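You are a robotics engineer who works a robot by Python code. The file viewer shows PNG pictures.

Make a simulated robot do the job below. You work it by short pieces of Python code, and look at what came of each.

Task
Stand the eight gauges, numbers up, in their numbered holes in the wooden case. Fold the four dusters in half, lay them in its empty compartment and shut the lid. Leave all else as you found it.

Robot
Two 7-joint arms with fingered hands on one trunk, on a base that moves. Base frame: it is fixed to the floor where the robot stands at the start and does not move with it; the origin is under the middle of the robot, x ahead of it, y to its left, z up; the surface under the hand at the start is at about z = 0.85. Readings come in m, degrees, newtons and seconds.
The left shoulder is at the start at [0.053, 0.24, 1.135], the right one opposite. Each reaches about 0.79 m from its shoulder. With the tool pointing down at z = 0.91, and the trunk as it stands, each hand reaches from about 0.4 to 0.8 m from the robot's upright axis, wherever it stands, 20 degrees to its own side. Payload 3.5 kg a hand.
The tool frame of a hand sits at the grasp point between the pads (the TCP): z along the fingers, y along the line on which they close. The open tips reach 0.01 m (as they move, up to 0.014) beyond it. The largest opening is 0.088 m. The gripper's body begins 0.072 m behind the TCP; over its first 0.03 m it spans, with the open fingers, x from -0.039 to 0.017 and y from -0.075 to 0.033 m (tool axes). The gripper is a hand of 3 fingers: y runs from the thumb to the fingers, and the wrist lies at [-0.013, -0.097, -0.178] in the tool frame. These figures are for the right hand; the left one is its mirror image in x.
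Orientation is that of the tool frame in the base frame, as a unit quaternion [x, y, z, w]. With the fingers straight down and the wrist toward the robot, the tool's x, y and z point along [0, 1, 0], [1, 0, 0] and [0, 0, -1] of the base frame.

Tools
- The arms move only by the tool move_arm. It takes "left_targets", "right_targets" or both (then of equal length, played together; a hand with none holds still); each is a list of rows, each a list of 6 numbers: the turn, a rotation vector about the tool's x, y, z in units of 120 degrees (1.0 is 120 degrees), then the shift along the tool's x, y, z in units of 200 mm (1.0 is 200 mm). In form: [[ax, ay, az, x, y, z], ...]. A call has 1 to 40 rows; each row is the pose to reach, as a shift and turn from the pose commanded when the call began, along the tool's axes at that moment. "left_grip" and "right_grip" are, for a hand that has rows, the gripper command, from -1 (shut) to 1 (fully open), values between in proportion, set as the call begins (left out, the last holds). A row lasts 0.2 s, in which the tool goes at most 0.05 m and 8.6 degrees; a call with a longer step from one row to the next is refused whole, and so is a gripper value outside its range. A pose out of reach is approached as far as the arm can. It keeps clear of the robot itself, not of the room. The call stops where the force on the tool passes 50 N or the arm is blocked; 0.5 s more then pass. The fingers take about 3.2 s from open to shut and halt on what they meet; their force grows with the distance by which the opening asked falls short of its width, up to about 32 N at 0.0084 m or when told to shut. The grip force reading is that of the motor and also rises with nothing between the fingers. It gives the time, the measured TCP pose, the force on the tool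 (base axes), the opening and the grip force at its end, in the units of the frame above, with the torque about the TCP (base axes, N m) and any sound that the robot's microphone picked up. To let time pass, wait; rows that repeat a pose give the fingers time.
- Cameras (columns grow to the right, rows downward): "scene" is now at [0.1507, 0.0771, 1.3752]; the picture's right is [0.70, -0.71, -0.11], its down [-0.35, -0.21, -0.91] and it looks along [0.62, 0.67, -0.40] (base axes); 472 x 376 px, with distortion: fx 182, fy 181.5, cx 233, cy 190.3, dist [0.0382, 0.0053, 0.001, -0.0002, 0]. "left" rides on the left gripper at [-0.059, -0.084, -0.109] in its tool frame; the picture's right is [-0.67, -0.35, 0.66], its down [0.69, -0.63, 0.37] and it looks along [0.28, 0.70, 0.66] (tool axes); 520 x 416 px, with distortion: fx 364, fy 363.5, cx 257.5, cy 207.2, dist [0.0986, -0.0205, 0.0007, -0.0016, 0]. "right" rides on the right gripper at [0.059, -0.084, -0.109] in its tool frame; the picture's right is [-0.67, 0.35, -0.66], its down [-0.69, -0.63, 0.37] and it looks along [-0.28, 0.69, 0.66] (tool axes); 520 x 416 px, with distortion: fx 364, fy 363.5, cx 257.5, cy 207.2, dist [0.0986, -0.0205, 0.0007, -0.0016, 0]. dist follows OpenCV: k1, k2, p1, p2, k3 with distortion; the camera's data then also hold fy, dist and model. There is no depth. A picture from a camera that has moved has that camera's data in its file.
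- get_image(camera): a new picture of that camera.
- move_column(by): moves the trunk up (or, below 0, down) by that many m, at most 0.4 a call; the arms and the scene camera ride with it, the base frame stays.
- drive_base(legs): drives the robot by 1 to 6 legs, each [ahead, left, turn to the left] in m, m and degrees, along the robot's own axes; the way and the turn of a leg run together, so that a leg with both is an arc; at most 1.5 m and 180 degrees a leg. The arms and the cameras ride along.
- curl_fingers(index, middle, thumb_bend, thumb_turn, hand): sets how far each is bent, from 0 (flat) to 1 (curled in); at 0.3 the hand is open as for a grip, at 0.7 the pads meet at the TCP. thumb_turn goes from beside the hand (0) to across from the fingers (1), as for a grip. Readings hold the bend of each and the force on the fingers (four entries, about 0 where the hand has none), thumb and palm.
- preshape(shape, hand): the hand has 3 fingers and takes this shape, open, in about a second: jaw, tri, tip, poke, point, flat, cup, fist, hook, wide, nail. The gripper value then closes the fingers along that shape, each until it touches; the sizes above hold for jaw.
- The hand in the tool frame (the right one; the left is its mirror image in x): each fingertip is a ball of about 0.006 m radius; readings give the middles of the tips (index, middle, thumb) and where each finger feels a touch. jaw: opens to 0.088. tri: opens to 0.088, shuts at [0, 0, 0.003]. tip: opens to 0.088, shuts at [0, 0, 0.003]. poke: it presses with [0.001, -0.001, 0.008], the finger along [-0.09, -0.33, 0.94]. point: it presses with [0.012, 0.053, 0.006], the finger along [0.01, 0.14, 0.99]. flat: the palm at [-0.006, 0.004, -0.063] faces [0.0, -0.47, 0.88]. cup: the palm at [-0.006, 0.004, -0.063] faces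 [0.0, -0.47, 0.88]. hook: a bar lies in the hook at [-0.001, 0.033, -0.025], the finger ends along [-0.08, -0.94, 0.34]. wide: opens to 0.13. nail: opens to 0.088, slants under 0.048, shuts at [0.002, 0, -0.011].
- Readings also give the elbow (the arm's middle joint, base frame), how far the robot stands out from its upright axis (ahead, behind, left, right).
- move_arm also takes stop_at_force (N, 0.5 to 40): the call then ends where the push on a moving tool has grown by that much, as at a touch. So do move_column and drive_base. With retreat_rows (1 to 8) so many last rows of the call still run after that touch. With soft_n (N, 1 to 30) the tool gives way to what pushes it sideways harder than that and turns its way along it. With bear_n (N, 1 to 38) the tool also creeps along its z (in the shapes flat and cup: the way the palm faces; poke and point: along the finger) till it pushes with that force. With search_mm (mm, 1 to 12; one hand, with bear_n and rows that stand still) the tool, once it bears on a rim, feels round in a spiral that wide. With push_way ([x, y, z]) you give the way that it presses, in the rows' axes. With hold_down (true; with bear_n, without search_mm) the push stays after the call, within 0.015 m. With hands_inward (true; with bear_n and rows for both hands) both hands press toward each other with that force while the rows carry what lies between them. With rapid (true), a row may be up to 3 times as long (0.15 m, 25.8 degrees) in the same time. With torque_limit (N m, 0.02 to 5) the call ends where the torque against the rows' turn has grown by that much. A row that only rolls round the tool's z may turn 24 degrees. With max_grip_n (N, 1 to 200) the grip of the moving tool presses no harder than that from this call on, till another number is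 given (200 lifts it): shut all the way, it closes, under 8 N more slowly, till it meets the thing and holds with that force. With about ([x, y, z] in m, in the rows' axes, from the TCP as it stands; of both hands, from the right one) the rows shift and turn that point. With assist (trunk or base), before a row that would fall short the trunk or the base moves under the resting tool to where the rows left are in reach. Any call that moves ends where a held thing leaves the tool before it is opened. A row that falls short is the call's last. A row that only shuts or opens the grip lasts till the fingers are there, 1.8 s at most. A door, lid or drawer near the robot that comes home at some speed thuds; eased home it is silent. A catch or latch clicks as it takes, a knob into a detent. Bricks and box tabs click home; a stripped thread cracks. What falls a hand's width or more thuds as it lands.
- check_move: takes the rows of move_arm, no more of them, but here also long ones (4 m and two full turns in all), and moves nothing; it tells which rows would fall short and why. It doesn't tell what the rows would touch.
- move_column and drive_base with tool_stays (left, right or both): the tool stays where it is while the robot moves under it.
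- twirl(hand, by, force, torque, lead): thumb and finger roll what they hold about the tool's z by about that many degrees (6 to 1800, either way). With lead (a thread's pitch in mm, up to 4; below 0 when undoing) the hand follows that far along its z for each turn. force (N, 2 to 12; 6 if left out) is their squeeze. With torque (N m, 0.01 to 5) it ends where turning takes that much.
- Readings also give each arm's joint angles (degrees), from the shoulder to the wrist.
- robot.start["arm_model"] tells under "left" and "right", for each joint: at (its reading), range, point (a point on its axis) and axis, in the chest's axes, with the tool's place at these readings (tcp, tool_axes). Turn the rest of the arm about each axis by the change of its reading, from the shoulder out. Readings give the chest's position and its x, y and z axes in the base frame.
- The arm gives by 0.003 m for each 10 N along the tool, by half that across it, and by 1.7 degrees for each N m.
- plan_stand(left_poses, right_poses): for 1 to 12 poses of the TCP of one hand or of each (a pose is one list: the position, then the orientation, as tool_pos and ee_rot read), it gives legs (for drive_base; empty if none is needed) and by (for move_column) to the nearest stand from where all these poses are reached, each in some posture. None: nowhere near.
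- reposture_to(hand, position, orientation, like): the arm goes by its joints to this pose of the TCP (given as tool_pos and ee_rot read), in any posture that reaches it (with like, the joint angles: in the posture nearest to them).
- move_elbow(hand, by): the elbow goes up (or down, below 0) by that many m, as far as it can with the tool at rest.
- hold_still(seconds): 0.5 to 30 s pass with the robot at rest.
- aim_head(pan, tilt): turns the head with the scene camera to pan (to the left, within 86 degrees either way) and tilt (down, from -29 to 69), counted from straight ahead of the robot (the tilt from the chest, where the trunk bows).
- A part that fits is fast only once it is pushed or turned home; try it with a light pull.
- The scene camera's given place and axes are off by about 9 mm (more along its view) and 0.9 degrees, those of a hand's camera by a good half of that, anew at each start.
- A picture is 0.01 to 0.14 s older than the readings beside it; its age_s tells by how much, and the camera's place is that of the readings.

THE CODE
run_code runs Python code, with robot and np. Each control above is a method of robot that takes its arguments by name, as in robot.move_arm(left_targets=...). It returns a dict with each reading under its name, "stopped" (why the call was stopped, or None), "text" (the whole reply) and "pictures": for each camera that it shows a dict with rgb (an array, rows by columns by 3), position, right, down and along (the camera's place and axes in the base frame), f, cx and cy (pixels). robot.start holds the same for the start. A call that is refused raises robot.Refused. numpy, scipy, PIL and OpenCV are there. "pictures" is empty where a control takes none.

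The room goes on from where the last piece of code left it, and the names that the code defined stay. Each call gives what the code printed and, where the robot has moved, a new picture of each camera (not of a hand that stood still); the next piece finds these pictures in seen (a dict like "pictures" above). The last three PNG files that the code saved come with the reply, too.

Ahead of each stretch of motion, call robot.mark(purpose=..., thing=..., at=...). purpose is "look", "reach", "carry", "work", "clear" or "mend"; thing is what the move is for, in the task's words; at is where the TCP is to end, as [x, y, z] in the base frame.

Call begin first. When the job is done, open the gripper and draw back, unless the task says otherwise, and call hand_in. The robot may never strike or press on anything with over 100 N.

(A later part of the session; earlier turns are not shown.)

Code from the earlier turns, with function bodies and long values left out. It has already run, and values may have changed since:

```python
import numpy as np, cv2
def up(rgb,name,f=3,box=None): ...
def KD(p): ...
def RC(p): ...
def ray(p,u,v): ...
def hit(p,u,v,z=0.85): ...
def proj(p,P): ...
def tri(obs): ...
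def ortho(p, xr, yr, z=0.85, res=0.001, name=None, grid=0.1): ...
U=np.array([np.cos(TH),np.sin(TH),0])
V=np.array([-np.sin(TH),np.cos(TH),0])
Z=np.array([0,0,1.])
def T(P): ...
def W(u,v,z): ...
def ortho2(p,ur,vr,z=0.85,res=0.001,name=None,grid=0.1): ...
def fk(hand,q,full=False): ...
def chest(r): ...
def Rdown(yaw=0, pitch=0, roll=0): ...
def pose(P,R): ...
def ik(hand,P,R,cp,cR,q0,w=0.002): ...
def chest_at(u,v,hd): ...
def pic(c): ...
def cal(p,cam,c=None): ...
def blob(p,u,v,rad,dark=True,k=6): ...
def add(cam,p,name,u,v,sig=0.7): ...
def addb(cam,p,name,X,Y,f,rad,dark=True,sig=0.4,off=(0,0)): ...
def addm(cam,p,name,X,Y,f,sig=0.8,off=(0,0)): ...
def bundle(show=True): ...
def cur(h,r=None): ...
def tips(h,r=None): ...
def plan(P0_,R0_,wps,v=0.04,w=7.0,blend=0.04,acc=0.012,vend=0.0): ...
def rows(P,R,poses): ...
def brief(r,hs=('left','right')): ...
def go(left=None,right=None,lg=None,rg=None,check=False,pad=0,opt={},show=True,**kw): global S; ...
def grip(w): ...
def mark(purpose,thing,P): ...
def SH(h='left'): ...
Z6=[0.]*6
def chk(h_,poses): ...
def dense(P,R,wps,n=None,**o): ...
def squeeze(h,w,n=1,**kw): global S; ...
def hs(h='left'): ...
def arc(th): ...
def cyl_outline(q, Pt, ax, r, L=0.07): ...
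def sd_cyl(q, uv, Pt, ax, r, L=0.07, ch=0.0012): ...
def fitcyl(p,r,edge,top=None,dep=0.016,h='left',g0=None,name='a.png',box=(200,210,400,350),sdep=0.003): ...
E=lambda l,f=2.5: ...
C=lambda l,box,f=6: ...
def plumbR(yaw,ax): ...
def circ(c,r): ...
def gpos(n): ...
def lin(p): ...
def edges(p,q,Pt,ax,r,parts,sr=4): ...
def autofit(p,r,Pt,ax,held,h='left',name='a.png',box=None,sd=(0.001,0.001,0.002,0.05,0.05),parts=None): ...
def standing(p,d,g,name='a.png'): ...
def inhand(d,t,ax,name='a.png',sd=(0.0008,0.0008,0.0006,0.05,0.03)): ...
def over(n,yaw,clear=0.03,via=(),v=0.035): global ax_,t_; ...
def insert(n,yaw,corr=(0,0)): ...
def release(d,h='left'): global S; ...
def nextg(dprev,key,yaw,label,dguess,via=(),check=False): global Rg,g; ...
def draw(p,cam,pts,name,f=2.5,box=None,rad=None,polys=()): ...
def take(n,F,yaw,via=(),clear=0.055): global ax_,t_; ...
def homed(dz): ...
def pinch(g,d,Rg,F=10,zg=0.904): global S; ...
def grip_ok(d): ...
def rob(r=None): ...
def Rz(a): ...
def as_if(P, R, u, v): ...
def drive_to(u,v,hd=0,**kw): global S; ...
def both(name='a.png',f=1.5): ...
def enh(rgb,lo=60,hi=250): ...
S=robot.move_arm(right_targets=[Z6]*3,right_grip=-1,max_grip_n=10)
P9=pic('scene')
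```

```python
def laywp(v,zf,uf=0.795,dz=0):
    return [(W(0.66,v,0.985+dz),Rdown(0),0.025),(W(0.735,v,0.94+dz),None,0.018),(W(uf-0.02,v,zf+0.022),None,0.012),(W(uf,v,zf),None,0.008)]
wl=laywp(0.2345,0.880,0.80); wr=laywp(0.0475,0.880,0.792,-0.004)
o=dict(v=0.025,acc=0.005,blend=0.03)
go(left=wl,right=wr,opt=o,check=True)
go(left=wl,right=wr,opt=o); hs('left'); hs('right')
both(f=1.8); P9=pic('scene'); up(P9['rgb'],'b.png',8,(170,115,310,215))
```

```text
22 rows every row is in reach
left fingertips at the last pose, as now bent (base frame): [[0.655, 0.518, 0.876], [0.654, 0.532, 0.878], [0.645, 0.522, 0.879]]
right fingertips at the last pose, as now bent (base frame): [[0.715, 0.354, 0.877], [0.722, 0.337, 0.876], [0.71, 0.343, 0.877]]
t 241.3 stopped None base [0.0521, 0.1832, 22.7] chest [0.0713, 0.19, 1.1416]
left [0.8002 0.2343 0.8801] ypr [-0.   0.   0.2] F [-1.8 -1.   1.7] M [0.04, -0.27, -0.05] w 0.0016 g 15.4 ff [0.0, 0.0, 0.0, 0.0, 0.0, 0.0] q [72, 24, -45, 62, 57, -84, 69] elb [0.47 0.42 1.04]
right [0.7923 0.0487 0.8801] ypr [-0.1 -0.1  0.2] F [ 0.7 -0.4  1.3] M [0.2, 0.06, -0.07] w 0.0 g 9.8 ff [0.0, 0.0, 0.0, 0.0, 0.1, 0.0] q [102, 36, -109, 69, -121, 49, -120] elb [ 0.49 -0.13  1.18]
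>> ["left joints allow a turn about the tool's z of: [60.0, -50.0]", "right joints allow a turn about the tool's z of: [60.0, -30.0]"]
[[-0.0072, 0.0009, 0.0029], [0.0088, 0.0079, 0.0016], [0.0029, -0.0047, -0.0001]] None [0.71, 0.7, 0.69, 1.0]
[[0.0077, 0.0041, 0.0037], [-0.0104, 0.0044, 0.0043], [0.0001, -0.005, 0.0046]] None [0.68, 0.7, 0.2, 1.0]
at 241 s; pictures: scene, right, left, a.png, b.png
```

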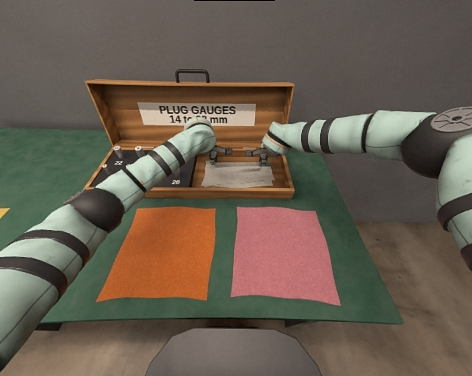

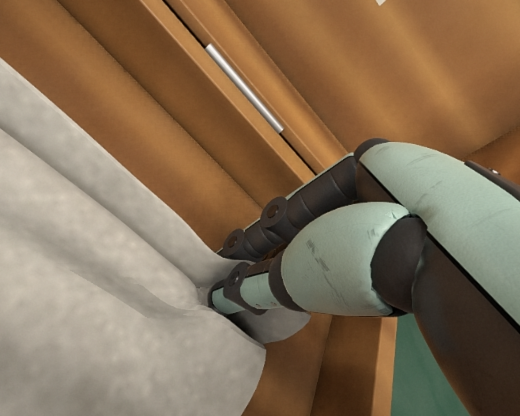

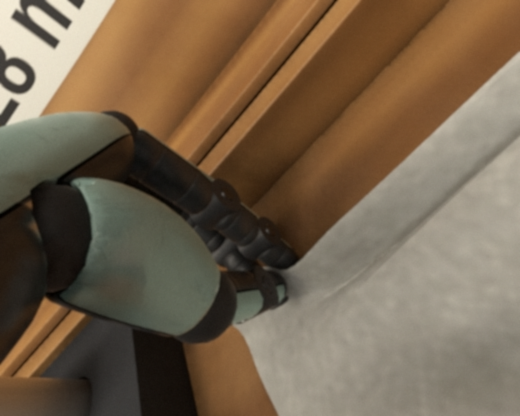

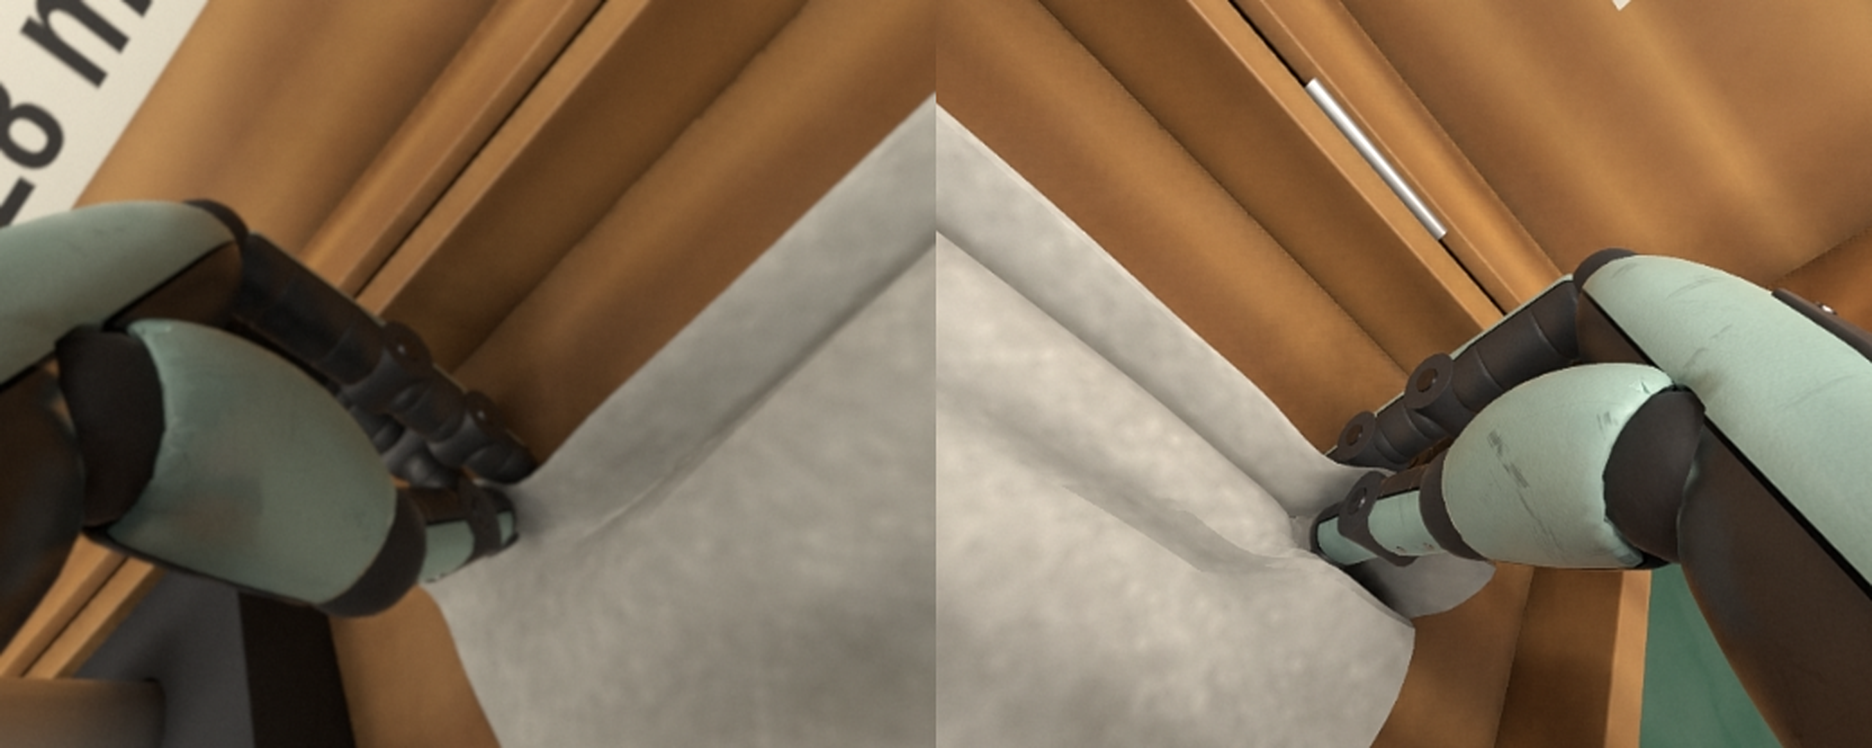

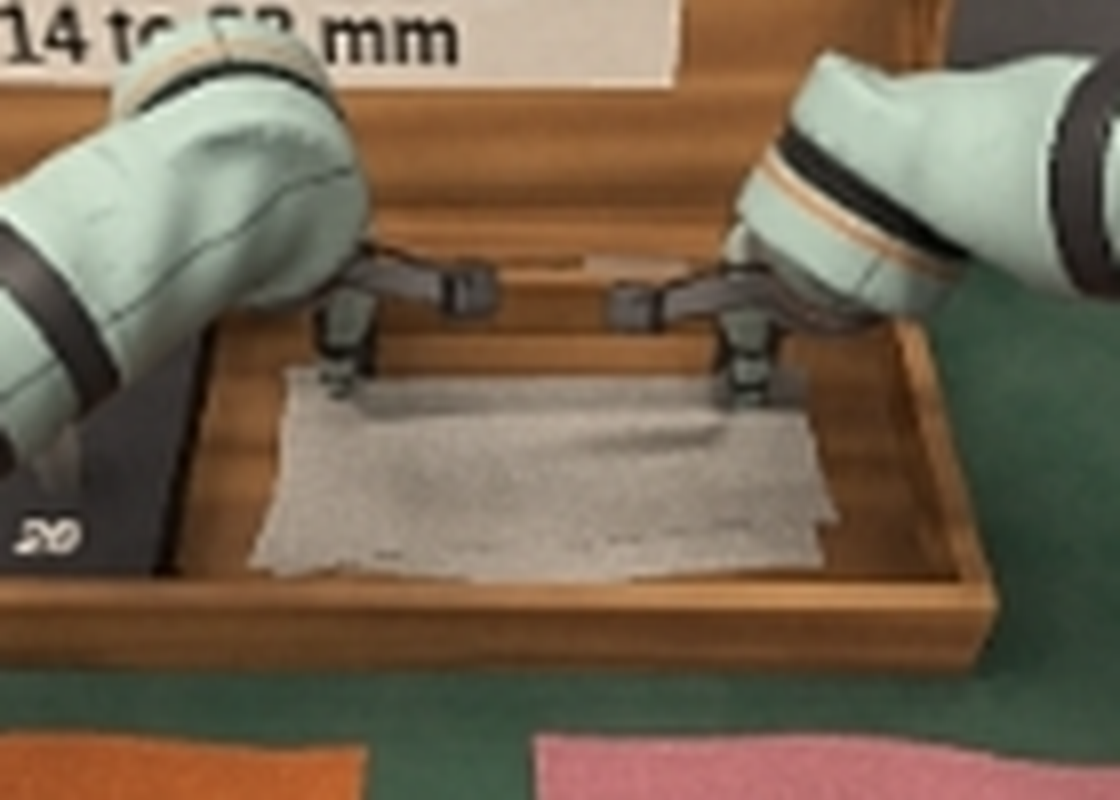

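```python
Pl=cur('left')[0]; Pr=cur('right')[0]
mark('clear','the white duster',Pl+Z*0.07)
S=robot.move_arm(left_targets=[Z6],right_targets=[Z6],left_grip=grip(0.03),right_grip=grip(0.03))
go(left=[(Pl+Z*0.03+U*0.003,None,0.008),(Pl+Z*0.075-U*0.02,None)],right=[(Pr+Z*0.03+U*0.005,None,0.008),(Pr+Z*0.075-U*0.012,None)],opt=dict(v=0.02,acc=0.006)); hs('left'); hs('right')
both(f=1.8); P9=pic('scene'); up(P9['rgb'],'b.png',8,(170,115,310,215))
def comp(z=0.868,name='c.png'):
    a=ortho2(cal(pic('scene'),'scene'),(0.64,0.87),(-0.05,0.33),z=z,res=0.0003,grid=0.02,name=name)
comp()
```

```text
t 244.5 stopped None base [0.0521, 0.1832, 22.7] chest [0.0712, 0.1899, 1.1416]
left [0.7801 0.2354 0.9555] ypr [-0.  -0.1  0.1] F [-1.1  0.4 -0.8] M [0.08, -0.09, -0.18] w 0.0294 g 0.0 ff [0.1, 0.0, 0.1, 0.0, 0.0, 0.0] q [74, 27, -40, 74, 65, -100, 76] elb [0.48 0.44 1.06]
right [0.78   0.0482 0.9556] ypr [-0.1 -0.3  0.2] F [ 2.  -0.1  1.5] M [-0.09, 0.31, -0.29] w 0.0315 g 0.1 ff [0.1, 0.1, 0.0, 0.0, 0.1, 0.0] q [111, 41, -108, 77, -117, 55, -124] elb [ 0.48 -0.15  1.24]
>> ["left joints allow a turn about the tool's z of: [80.0, -70.0]", "right joints allow a turn about the tool's z of: [70.0, -30.0]"]
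[[-0.0043, 0.0209, 0.0031], [0.0092, 0.0212, 0.0027], [0.0004, -0.0221, 0.003]] None [0.56, 0.56, 0.58, 1.0]
[[0.0048, 0.0208, 0.0031], [-0.0098, 0.0209, 0.0029], [0.0007, -0.0225, 0.0023]] None [0.56, 0.56, 0.56, 1.0]
at 245 s; pictures: scene, right, left, a.png, b.png, c.png
```

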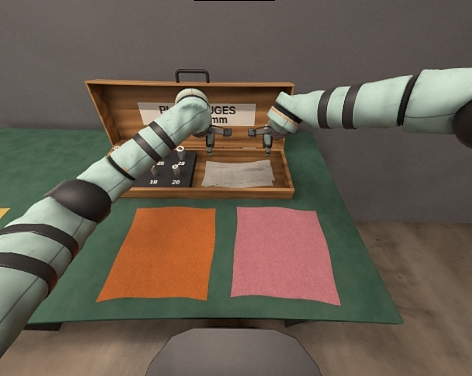

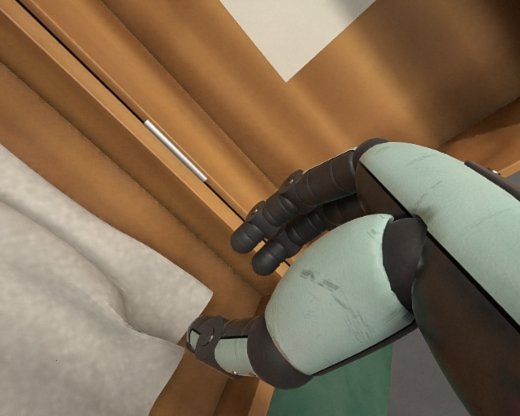

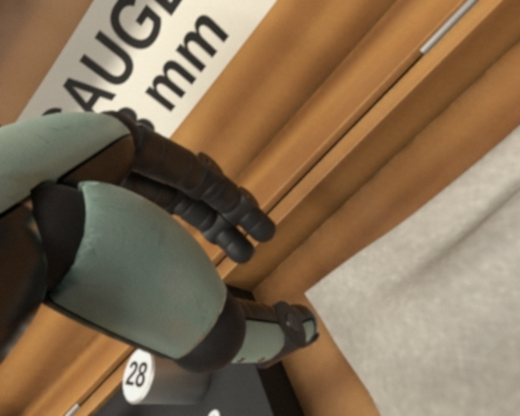

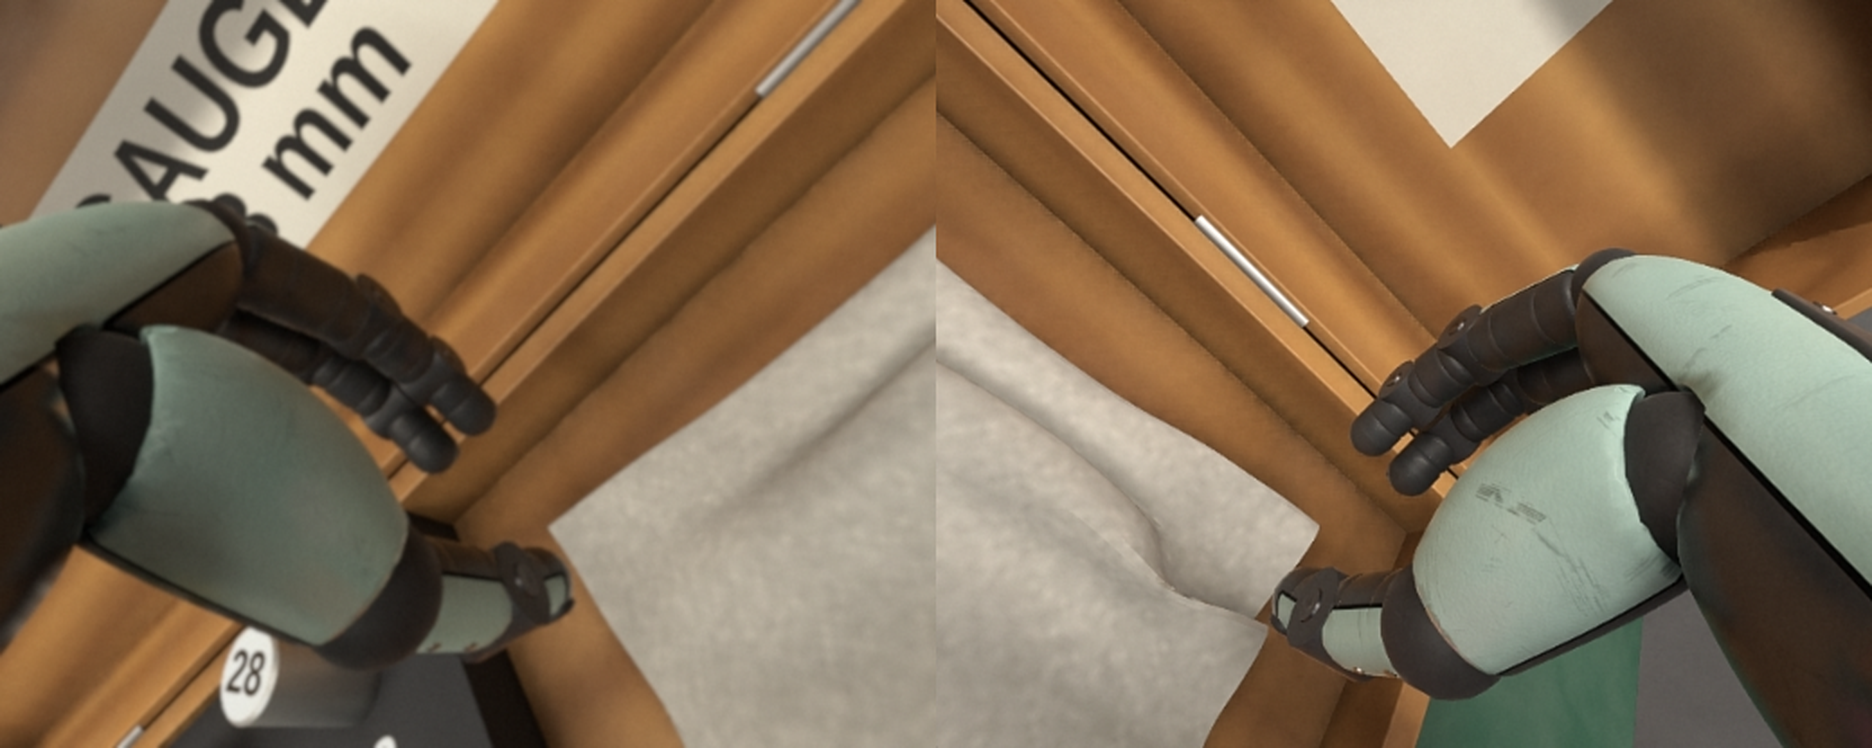

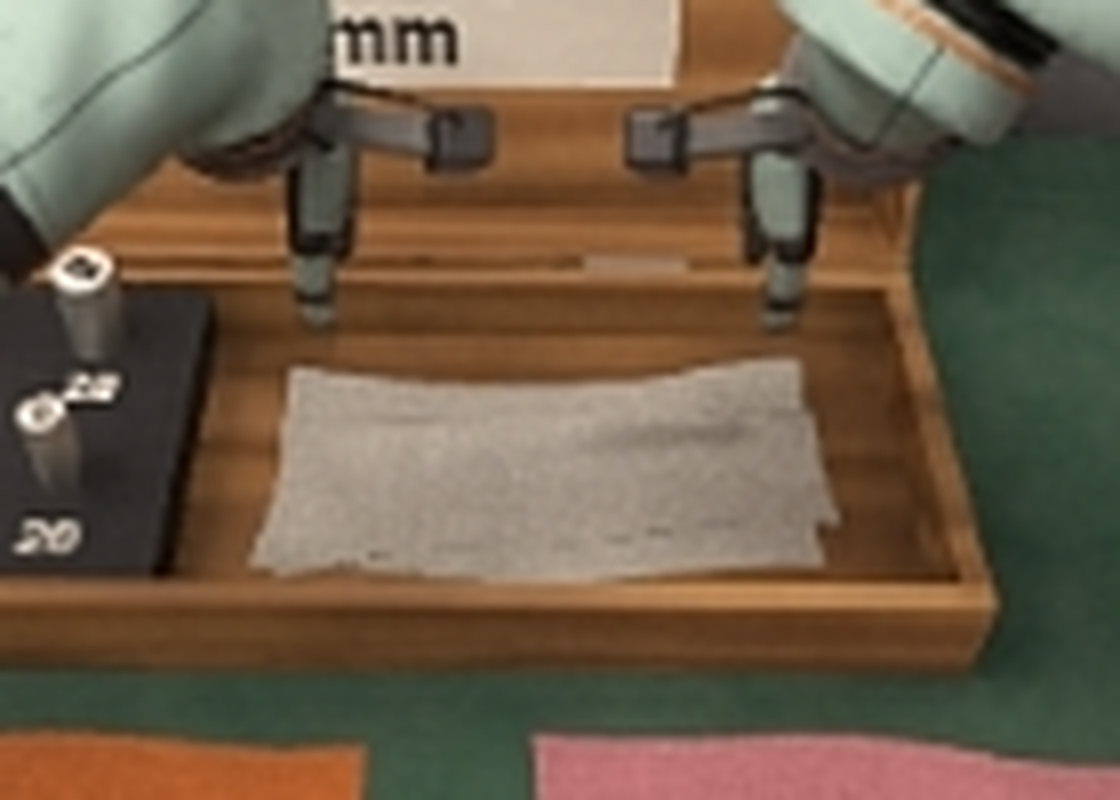

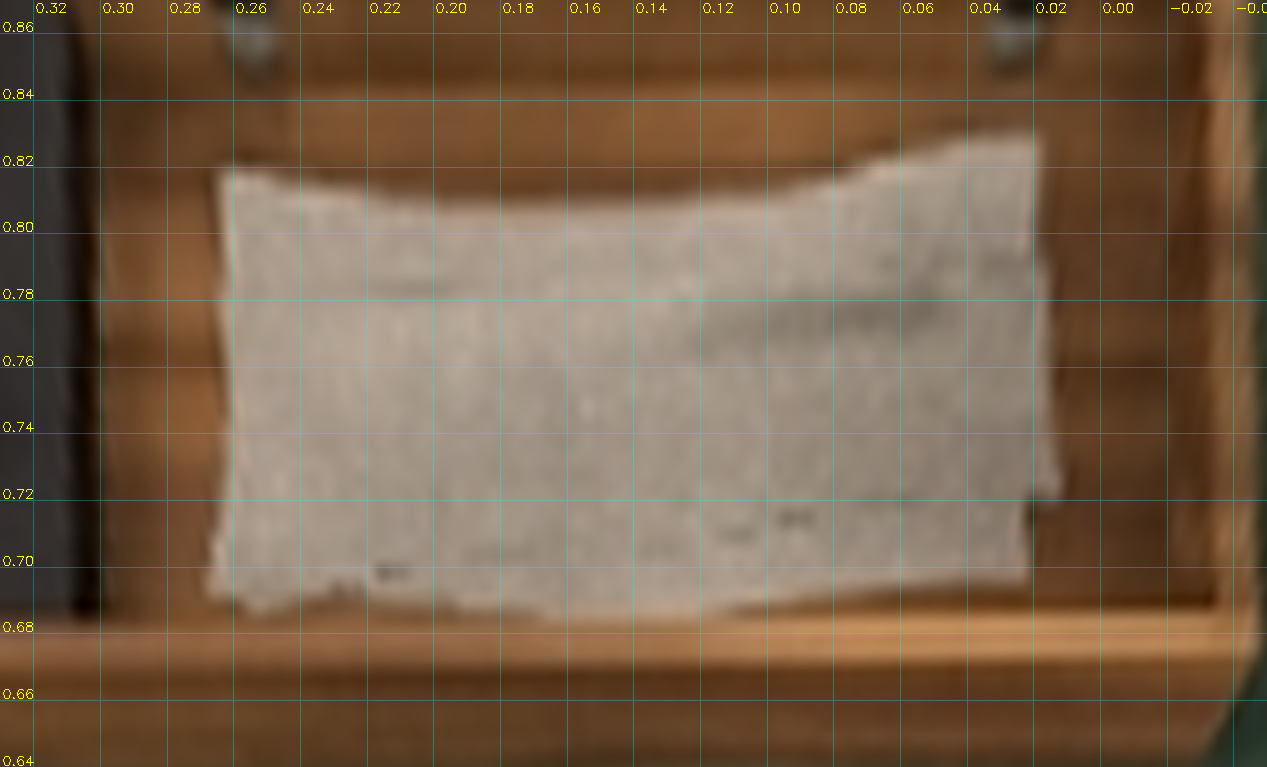

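```python
ps=pic('scene'); up(ps['rgb'],'a.png',2.5)
comp(0.868,'c.png')
both('b.png',1.4)
brief(S)
```

```text
t 244.5 stopped None base [0.0521, 0.1832, 22.7] chest [0.0712, 0.1899, 1.1416]
left [0.7801 0.2354 0.9555] ypr [-0.  -0.1  0.1] F [-1.1  0.4 -0.8] M [0.08, -0.09, -0.18] w 0.0294 g 0.0 ff [0.1, 0.0, 0.1, 0.0, 0.0, 0.0] q [74, 27, -40, 74, 65, -100, 76] elb [0.48 0.44 1.06]
right [0.78   0.0482 0.9556] ypr [-0.1 -0.3  0.2] F [ 2.  -0.1  1.5] M [-0.09, 0.31, -0.29] w 0.0315 g 0.1 ff [0.1, 0.1, 0.0, 0.0, 0.1, 0.0] q [111, 41, -108, 77, -117, 55, -124] elb [ 0.48 -0.15  1.24]
>> ["left joints allow a turn about the tool's z of: [80.0, -70.0]", "right joints allow a turn about the tool's z of: [70.0, -30.0]"]
at 245 s; pictures: a.png, c.png, b.png
```

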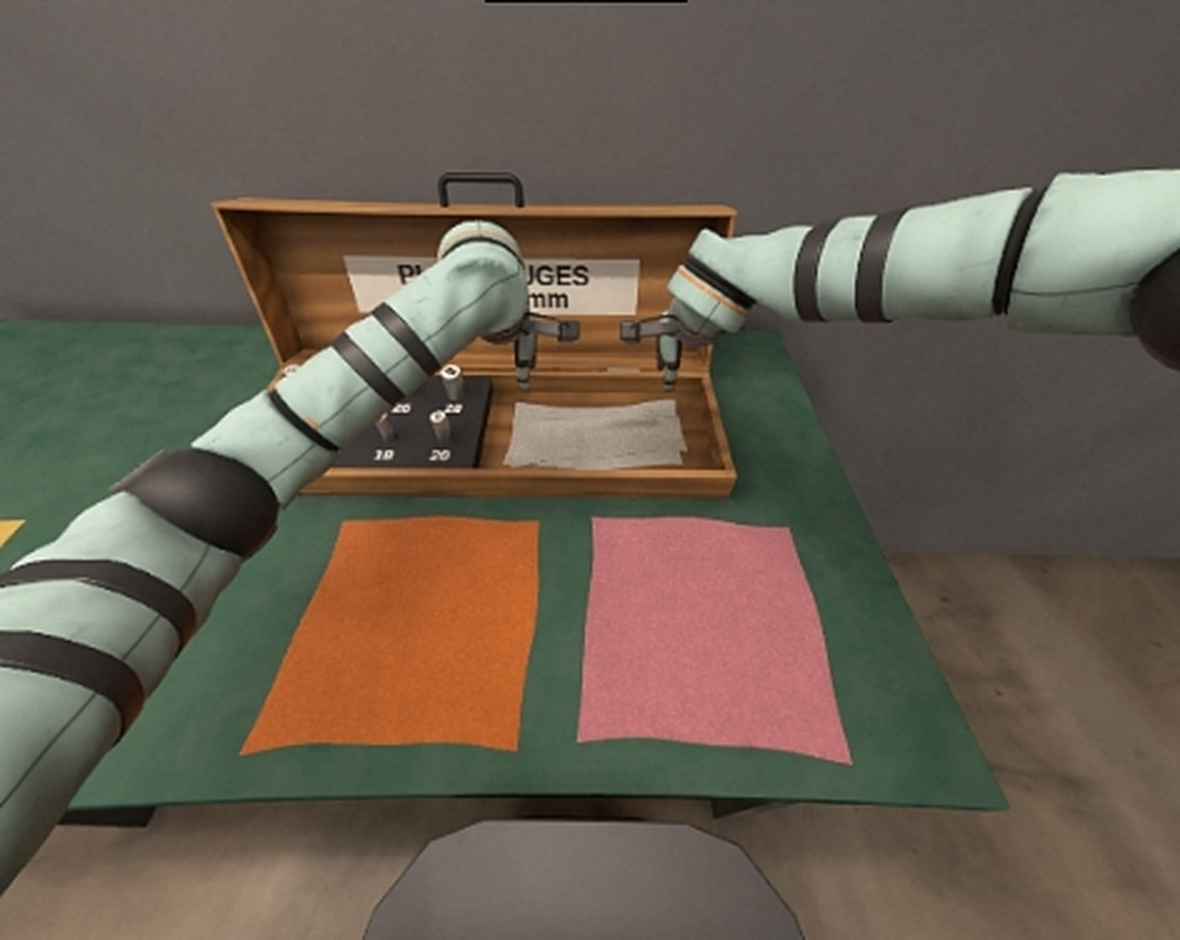

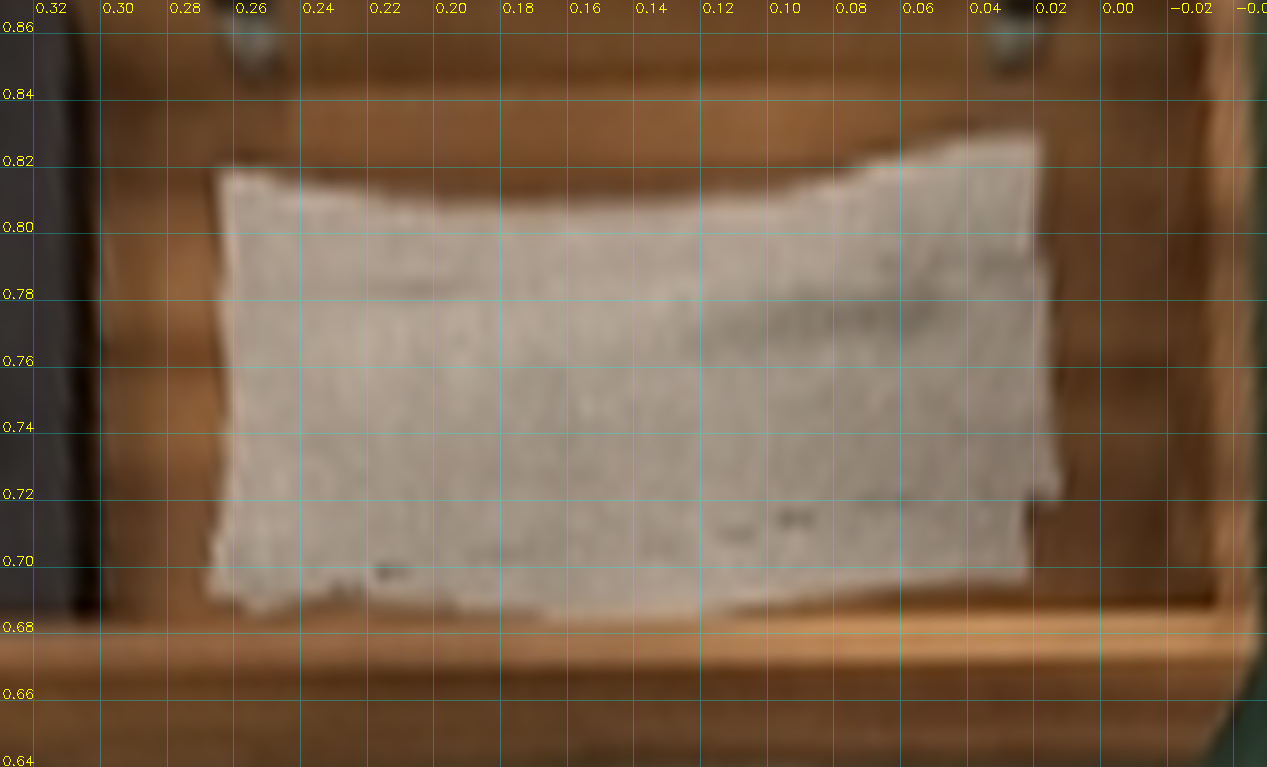

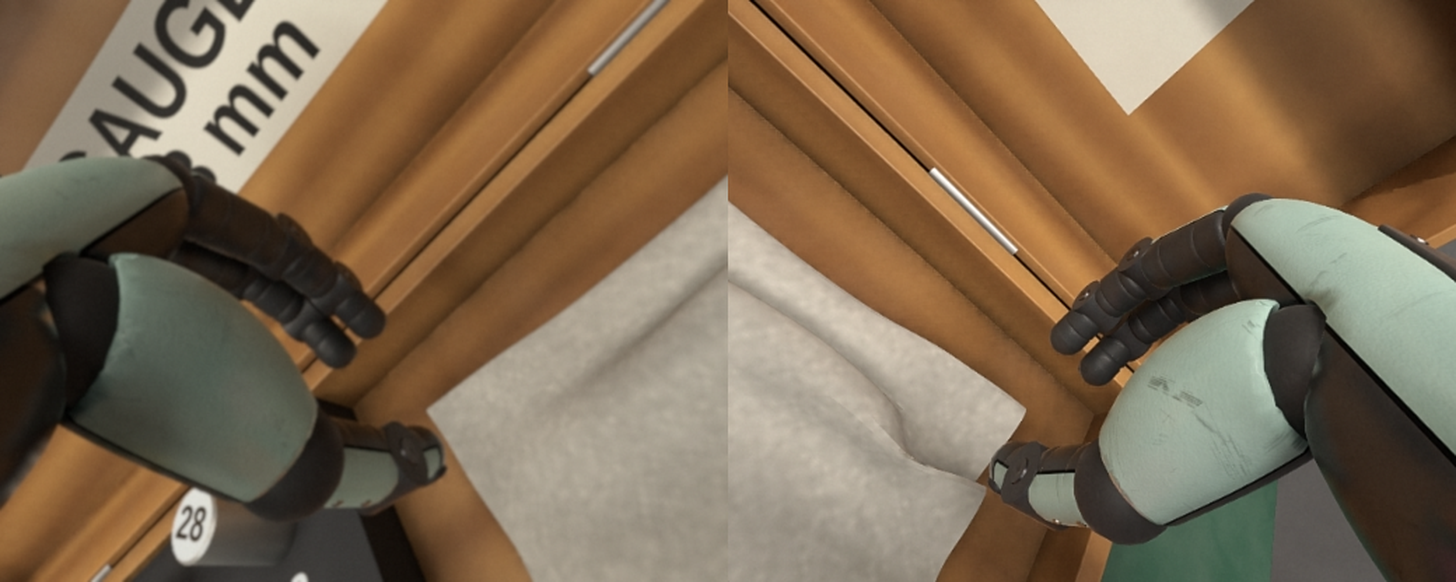

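```python
mark('work','white duster',W(0.727,0.052,0.874))
go(right=[(W(0.752,0.052,0.895),Rdown(0),0.03),(W(0.748,0.052,0.877),None,0.01)],rg=grip(0.018),opt=dict(v=0.03,acc=0.008,blend=0.01))
P,R=cur('right')
S=robot.move_arm(right_targets=[Z6]*3,bear_n=4); brief(S,['right']); print(S['right_fingertips'])
comp(0.868,'c.png'); up(pic('right')['rgb'],'b.png',2)
```

```text
t 246.4 stopped None base [0.0521, 0.1832, 22.7] chest [0.0711, 0.1899, 1.1416]
right [0.7476 0.0525 0.8766] ypr [-0.1  0.2 -0.1] F [-0.8 -1.  -0.6] M [0.14, 0.0, -0.05] w 0.0195 g 0.1 ff [0.0, 0.0, 0.0, 0.0, 0.0, 0.1] q [105, 40, -111, 83, -130, 53, -108] elb [ 0.49 -0.15  1.2 ]
>> ["right joints allow a turn about the tool's z of: [50.0, -30.0]"]
t 247.3 stopped None base [0.0521, 0.1832, 22.7] chest [0.0711, 0.1899, 1.1416]
right [0.748  0.0525 0.8735] ypr [-0.1  0.2 -0.1] F [-0.7 -0.8  0.7] M [0.2, -0.12, -0.03] w 0.0195 g 0.1 ff [0.0, 0.1, 0.0, 0.0, 0.0, 0.0] q [104, 40, -111, 83, -131, 52, -108] elb [ 0.49 -0.15  1.2 ]
>> ["right joints allow a turn about the tool's z of: [50.0, -30.0]"]
[[0.0056, 0.0137, 0.0036], [-0.0095, 0.015, 0.0032], [-0.0001, -0.0148, 0.0013]]
at 247 s; pictures: scene, right, c.png, b.png
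```

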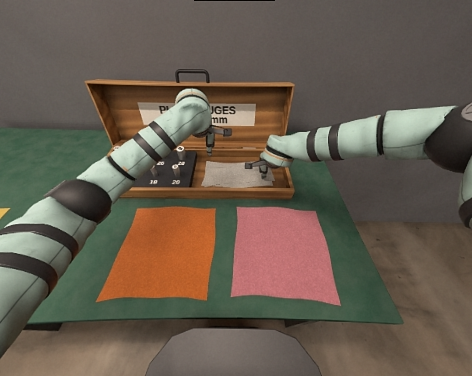

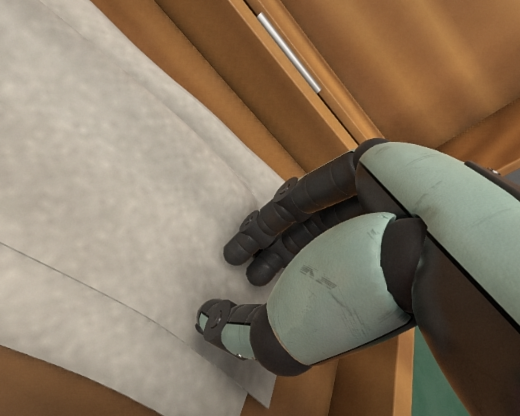

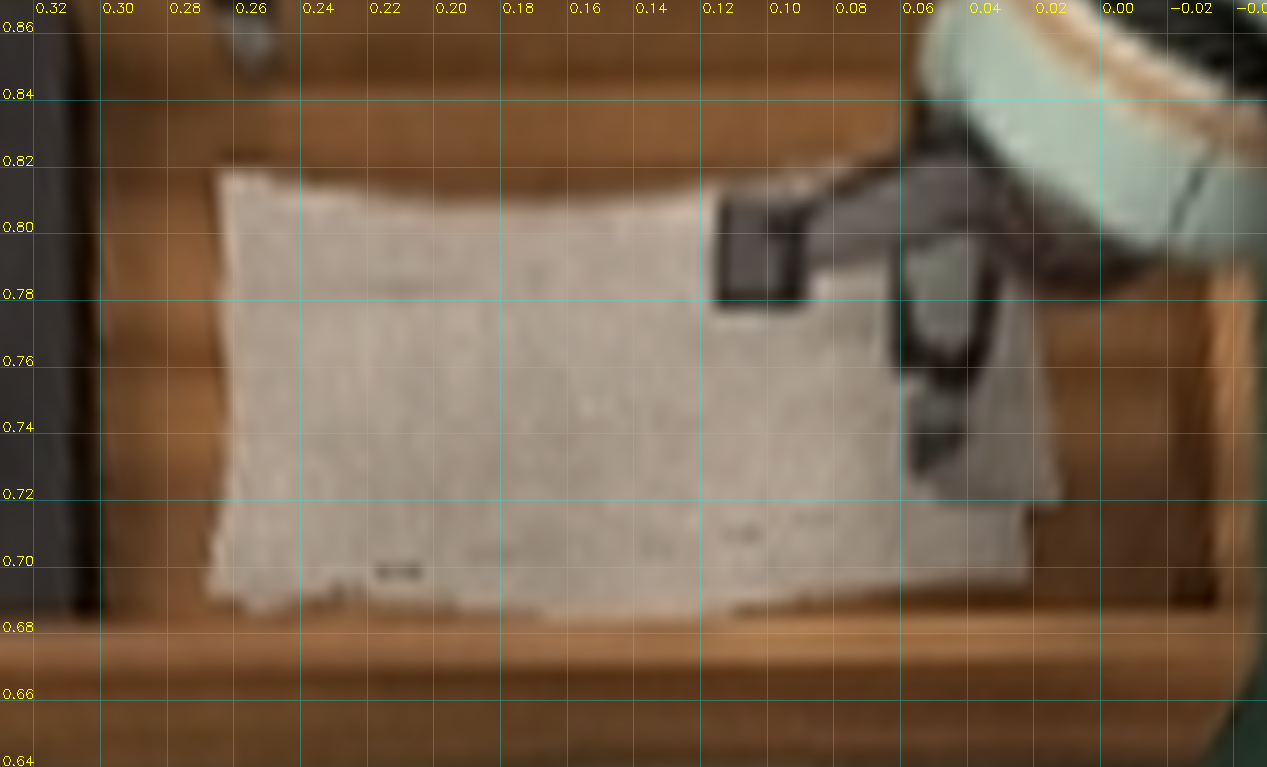

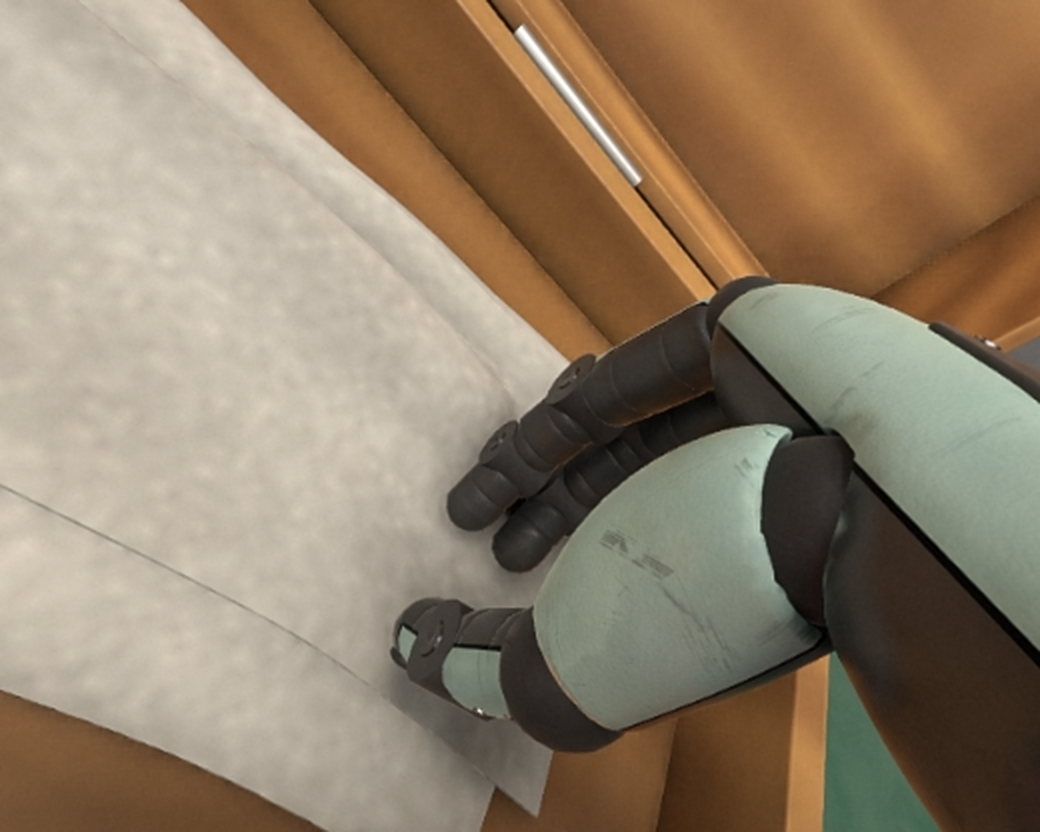

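```python
a0=ortho2(cal(pic('right'),'right'),(0.65,0.85),(-0.01,0.2),z=0.865,res=0.0004,grid=0.02)
P,R=cur('right')
ds=[0,0.002,0.006,0.011,0.016,0.020,0.022]
S=robot.move_arm(right_targets=rows(P,R,[(P-U*d,R) for d in ds]),bear_n=3); brief(S,['right'])
a1=ortho2(cal(pic('right'),'right'),(0.65,0.85),(-0.01,0.2),z=0.865,res=0.0004,grid=0.02)
up(np.hstack([a0,a1]),'b.png',1.3)
comp(0.868,'c.png')
```

```text
t 249.2 stopped None base [0.0521, 0.1832, 22.7] chest [0.071, 0.19, 1.1416]
right [0.7262 0.0522 0.8737] ypr [-0.1  0.2 -0.1] F [ 2.5 -0.7  1. ] M [0.06, 0.21, 0.05] w 0.0195 g 0.1 ff [0.0, 0.1, 0.1, 0.1, 0.0, 0.0] q [105, 42, -112, 89, -135, 54, -103] elb [ 0.48 -0.16  1.21]
>> ["right joints allow a turn about the tool's z of: [50.0, -30.0]"]
at 249 s; pictures: scene, right, b.png, c.png
```

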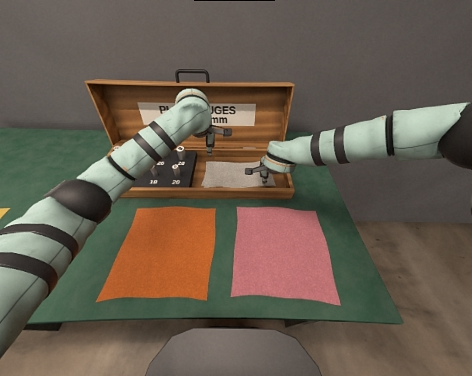

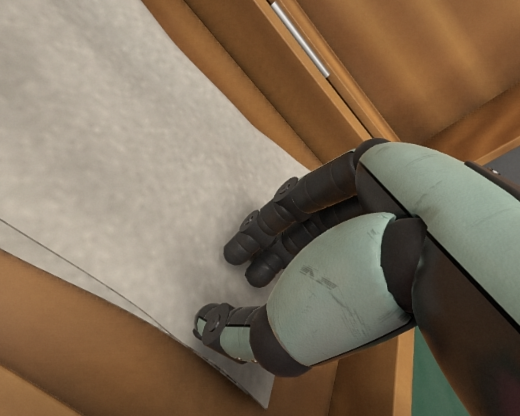

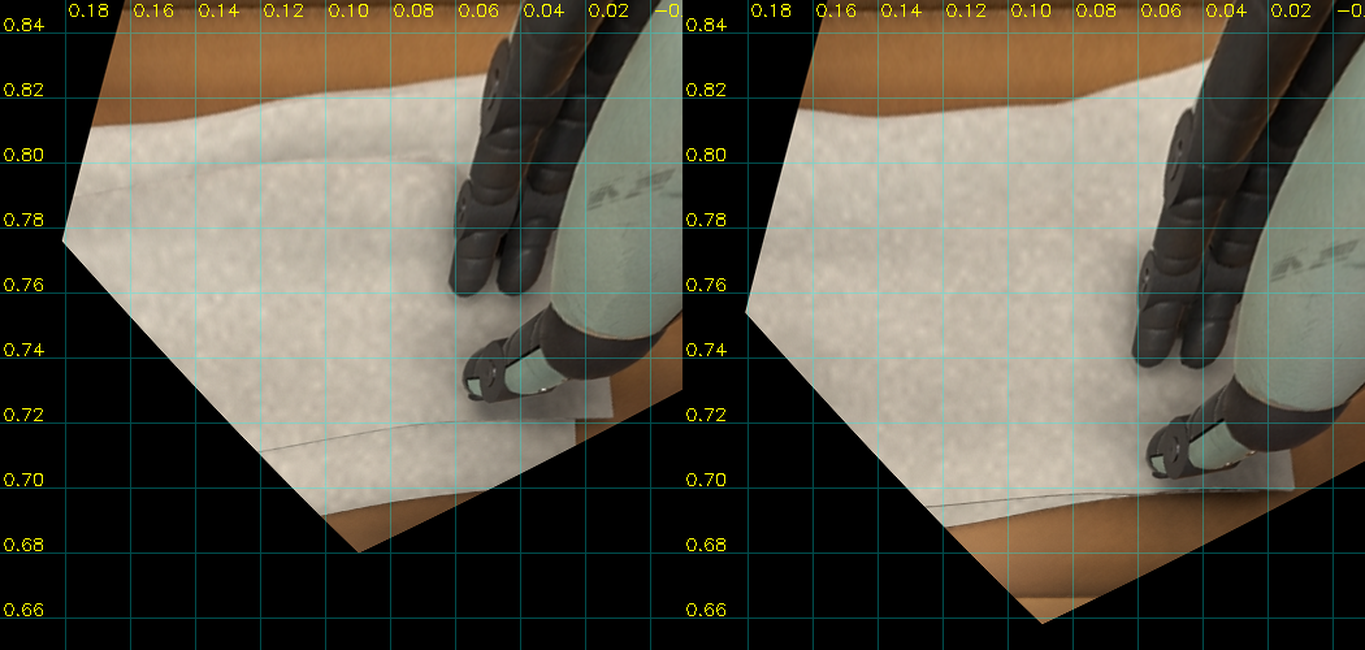

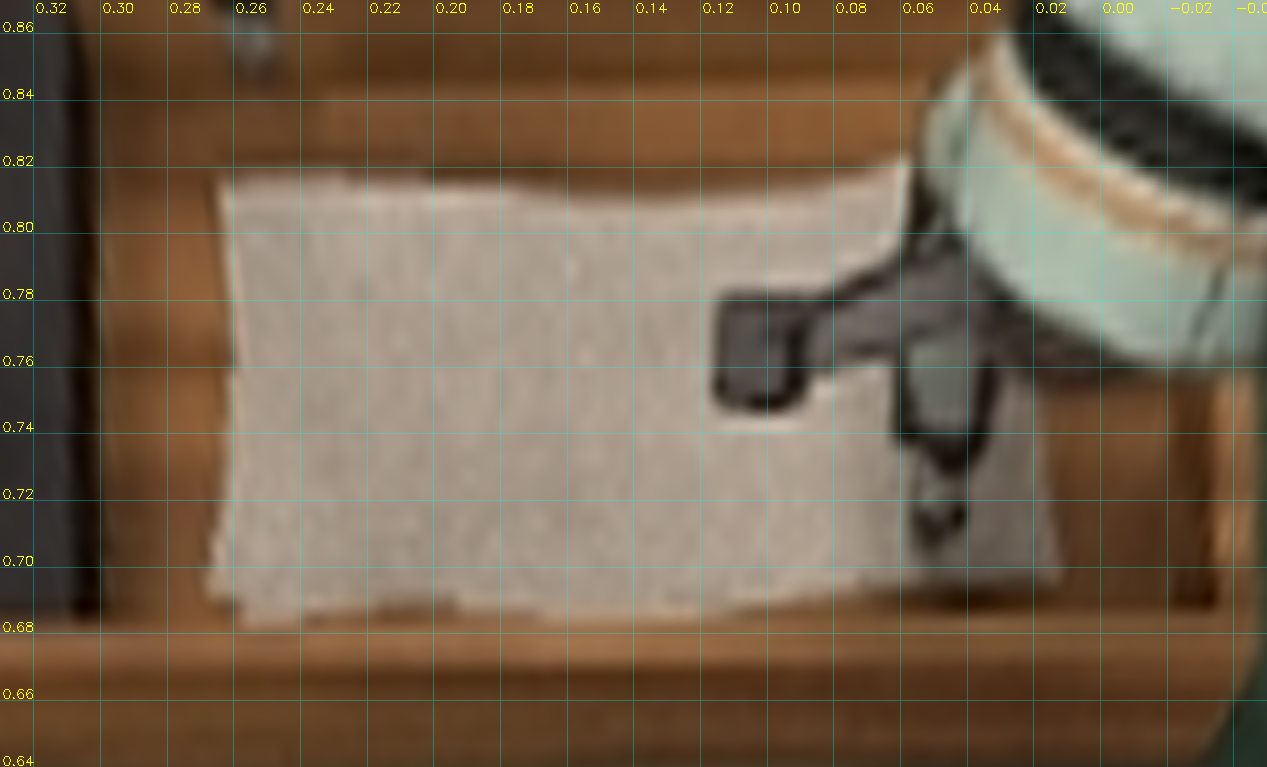

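```python
ps=cal(pic('scene'),'scene')
im=ortho2(ps,(0.33,0.65),(-0.13,0.49),z=0.8515,res=0.0005,grid=0.05,name='a.png')
def dmask(ps,ur,vr,seed,res=0.0005):
    im=ortho2(ps,ur,vr,z=0.8515,res=res,grid=0).astype(float)
    im=cv2.GaussianBlur(im,(0,0),1)
    rg=im[...,0]-im[...,1]*0.8
    r,c=int((ur[1]-seed[0])/res),int((vr[1]-seed[1])/res)
    hi=np.median(rg[r-30:r+30,c-30:c+30]); lo=np.percentile(rg,5)
    m=(rg>(hi+lo)/2).astype(np.uint8); n,lab=cv2.connectedComponents(m); m=lab==lab[r,c]
    us=ur[1]-np.arange(m.shape[0])*res; vs=vr[1]-np.arange(m.shape[1])*res
    return m,us,vs
def dmeas(ps,ur,vr,seed):
    m,us,vs=dmask(ps,ur,vr,seed)
    rr,cc=np.nonzero(m); uc,vc=us[rr].mean(),vs[cc].mean()
    print('centre',round(uc,4),round(vc,4),'area',round(m.sum()*0.0005**2,4))
    for dv in (0.11,0.095,0.05,0,-0.05,-0.095,-0.11):
        j=np.argmin(abs(vs-(vc+dv))); x=us[m[:,j]]; print(' v %.3f: u %.4f..%.4f mid %.4f len %.4f'%(vc+dv,x.min(),x.max(),(x.min()+x.max())/2,x.max()-x.min()))
    for du in (0.1,0.03,0,-0.03,-0.1):
        i=np.argmin(abs(us-(uc+du))); x=vs[m[i]]; print(' u %.3f: v %.4f..%.4f mid %.4f len %.4f'%(uc+du,x.min(),x.max(),(x.min()+x.max())/2,x.max()-x.min()))
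dmeas(ps,(0.335,0.635),(-0.13,0.18),(0.48,0.03))
dmeas(ps,(0.335,0.635),(0.18,0.49),(0.48,0.33))
```

```text
centre 0.4897 0.0249 area 0.062
 v 0.135: u 0.3680..0.6175 mid 0.4928 len 0.2495
 v 0.120: u 0.3695..0.6165 mid 0.4930 len 0.2470
 v 0.075: u 0.3695..0.6170 mid 0.4932 len 0.2475
 v 0.025: u 0.3660..0.6190 mid 0.4925 len 0.2530
 v -0.025: u 0.3650..0.6130 mid 0.4890 len 0.2480
 v -0.070: u 0.3580..0.6055 mid 0.4818 len 0.2475
 v -0.085: u 0.3565..0.6050 mid 0.4808 len 0.2485
 u 0.590: v -0.1020..0.1435 mid 0.0207 len 0.2455
 u 0.520: v -0.1050..0.1465 mid 0.0207 len 0.2515
 u 0.490: v -0.1040..0.1495 mid 0.0227 len 0.2535
 u 0.460: v -0.1005..0.1515 mid 0.0255 len 0.2520
 u 0.390: v -0.0910..0.1550 mid 0.0320 len 0.2460
centre 0.4866 0.3341 area 0.0623
 v 0.444: u 0.3580..0.6085 mid 0.4833 len 0.2505
 v 0.429: u 0.3610..0.6085 mid 0.4848 len 0.2475
 v 0.384: u 0.3640..0.6115 mid 0.4878 len 0.2475
 v 0.334: u 0.3625..0.6155 mid 0.4890 len 0.2530
 v 0.284: u 0.3640..0.6115 mid 0.4878 len 0.2475
 v 0.239: u 0.3605..0.6095 mid 0.4850 len 0.2490
 v 0.224: u 0.3590..0.6105 mid 0.4848 len 0.2515
 u 0.587: v 0.2125..0.4590 mid 0.3357 len 0.2465
 u 0.517: v 0.2060..0.4570 mid 0.3315 len 0.2510
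 u 0.487: v 0.2055..0.4590 mid 0.3322 len 0.2535
 u 0.457: v 0.2075..0.4595 mid 0.3335 len 0.2520
 u 0.387: v 0.2130..0.4590 mid 0.3360 len 0.2460
at 249 s; pictures: a.png
```

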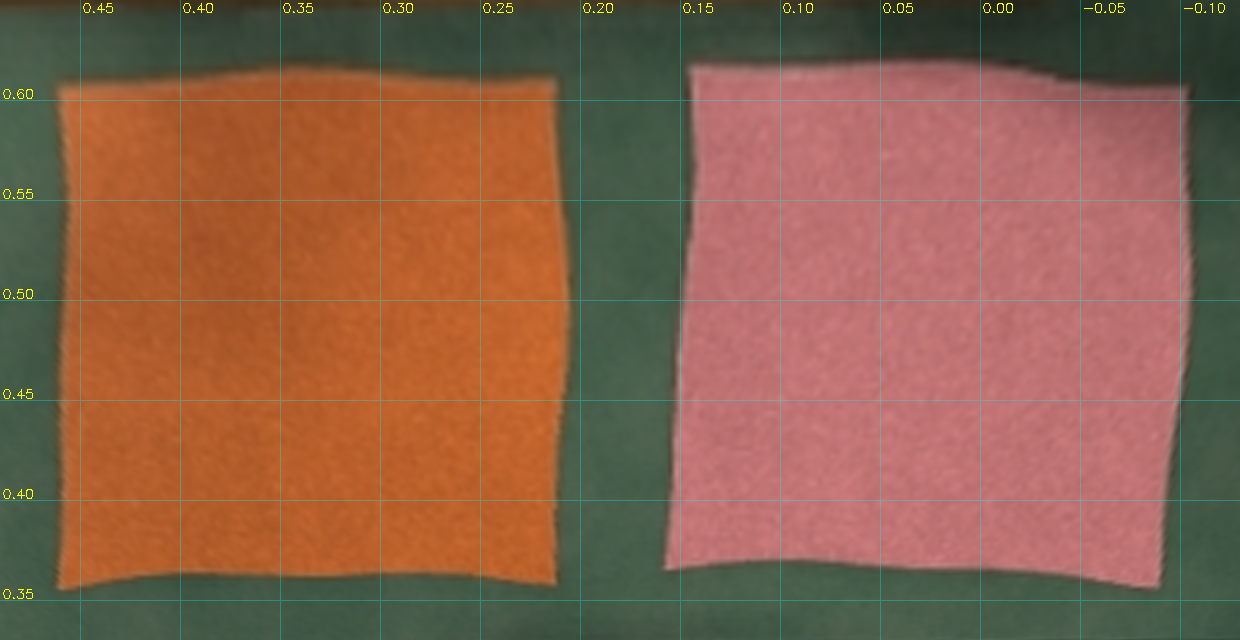

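```python
PK={'left':W(0.495,0.1215,0.864),'right':W(0.4835,-0.075,0.864)}; RK=Rdown(-3); ST=(0.068,0.03)
for h in PK:
    print(h,chk(h,[as_if(PK[h]+Z*0.045,RK,*ST),as_if(PK[h]-Z*0.004,RK,*ST)]))
aL=as_if(PK['left']+Z*0.045,RK,*ST); aR=as_if(PK['right']+Z*0.045,RK,*ST)
print(T(aL[0]),T(aR[0]))
wl=[(W(0.62,0.240,0.955),None),aL]
wr=[(W(0.726,0.052,0.945),None,0.03),(W(0.61,0.047,0.95),None),aR]
go(left=wl,right=wr,check=True)
```

```text
left every row is in reach
right every row is in reach
[0.5440706  0.24420752 0.909     ] [0.5339427  0.04763203 0.909     ]
10 rows every row is in reach
left fingertips at the last pose, as now bent (base frame): [[0.432, 0.434, 0.906], [0.428, 0.447, 0.906], [0.39, 0.424, 0.906]]
right fingertips at the last pose, as now bent (base frame): [[0.488, 0.256, 0.905], [0.492, 0.242, 0.905], [0.46, 0.24, 0.905]]
at 249 s; pictures: scene
```

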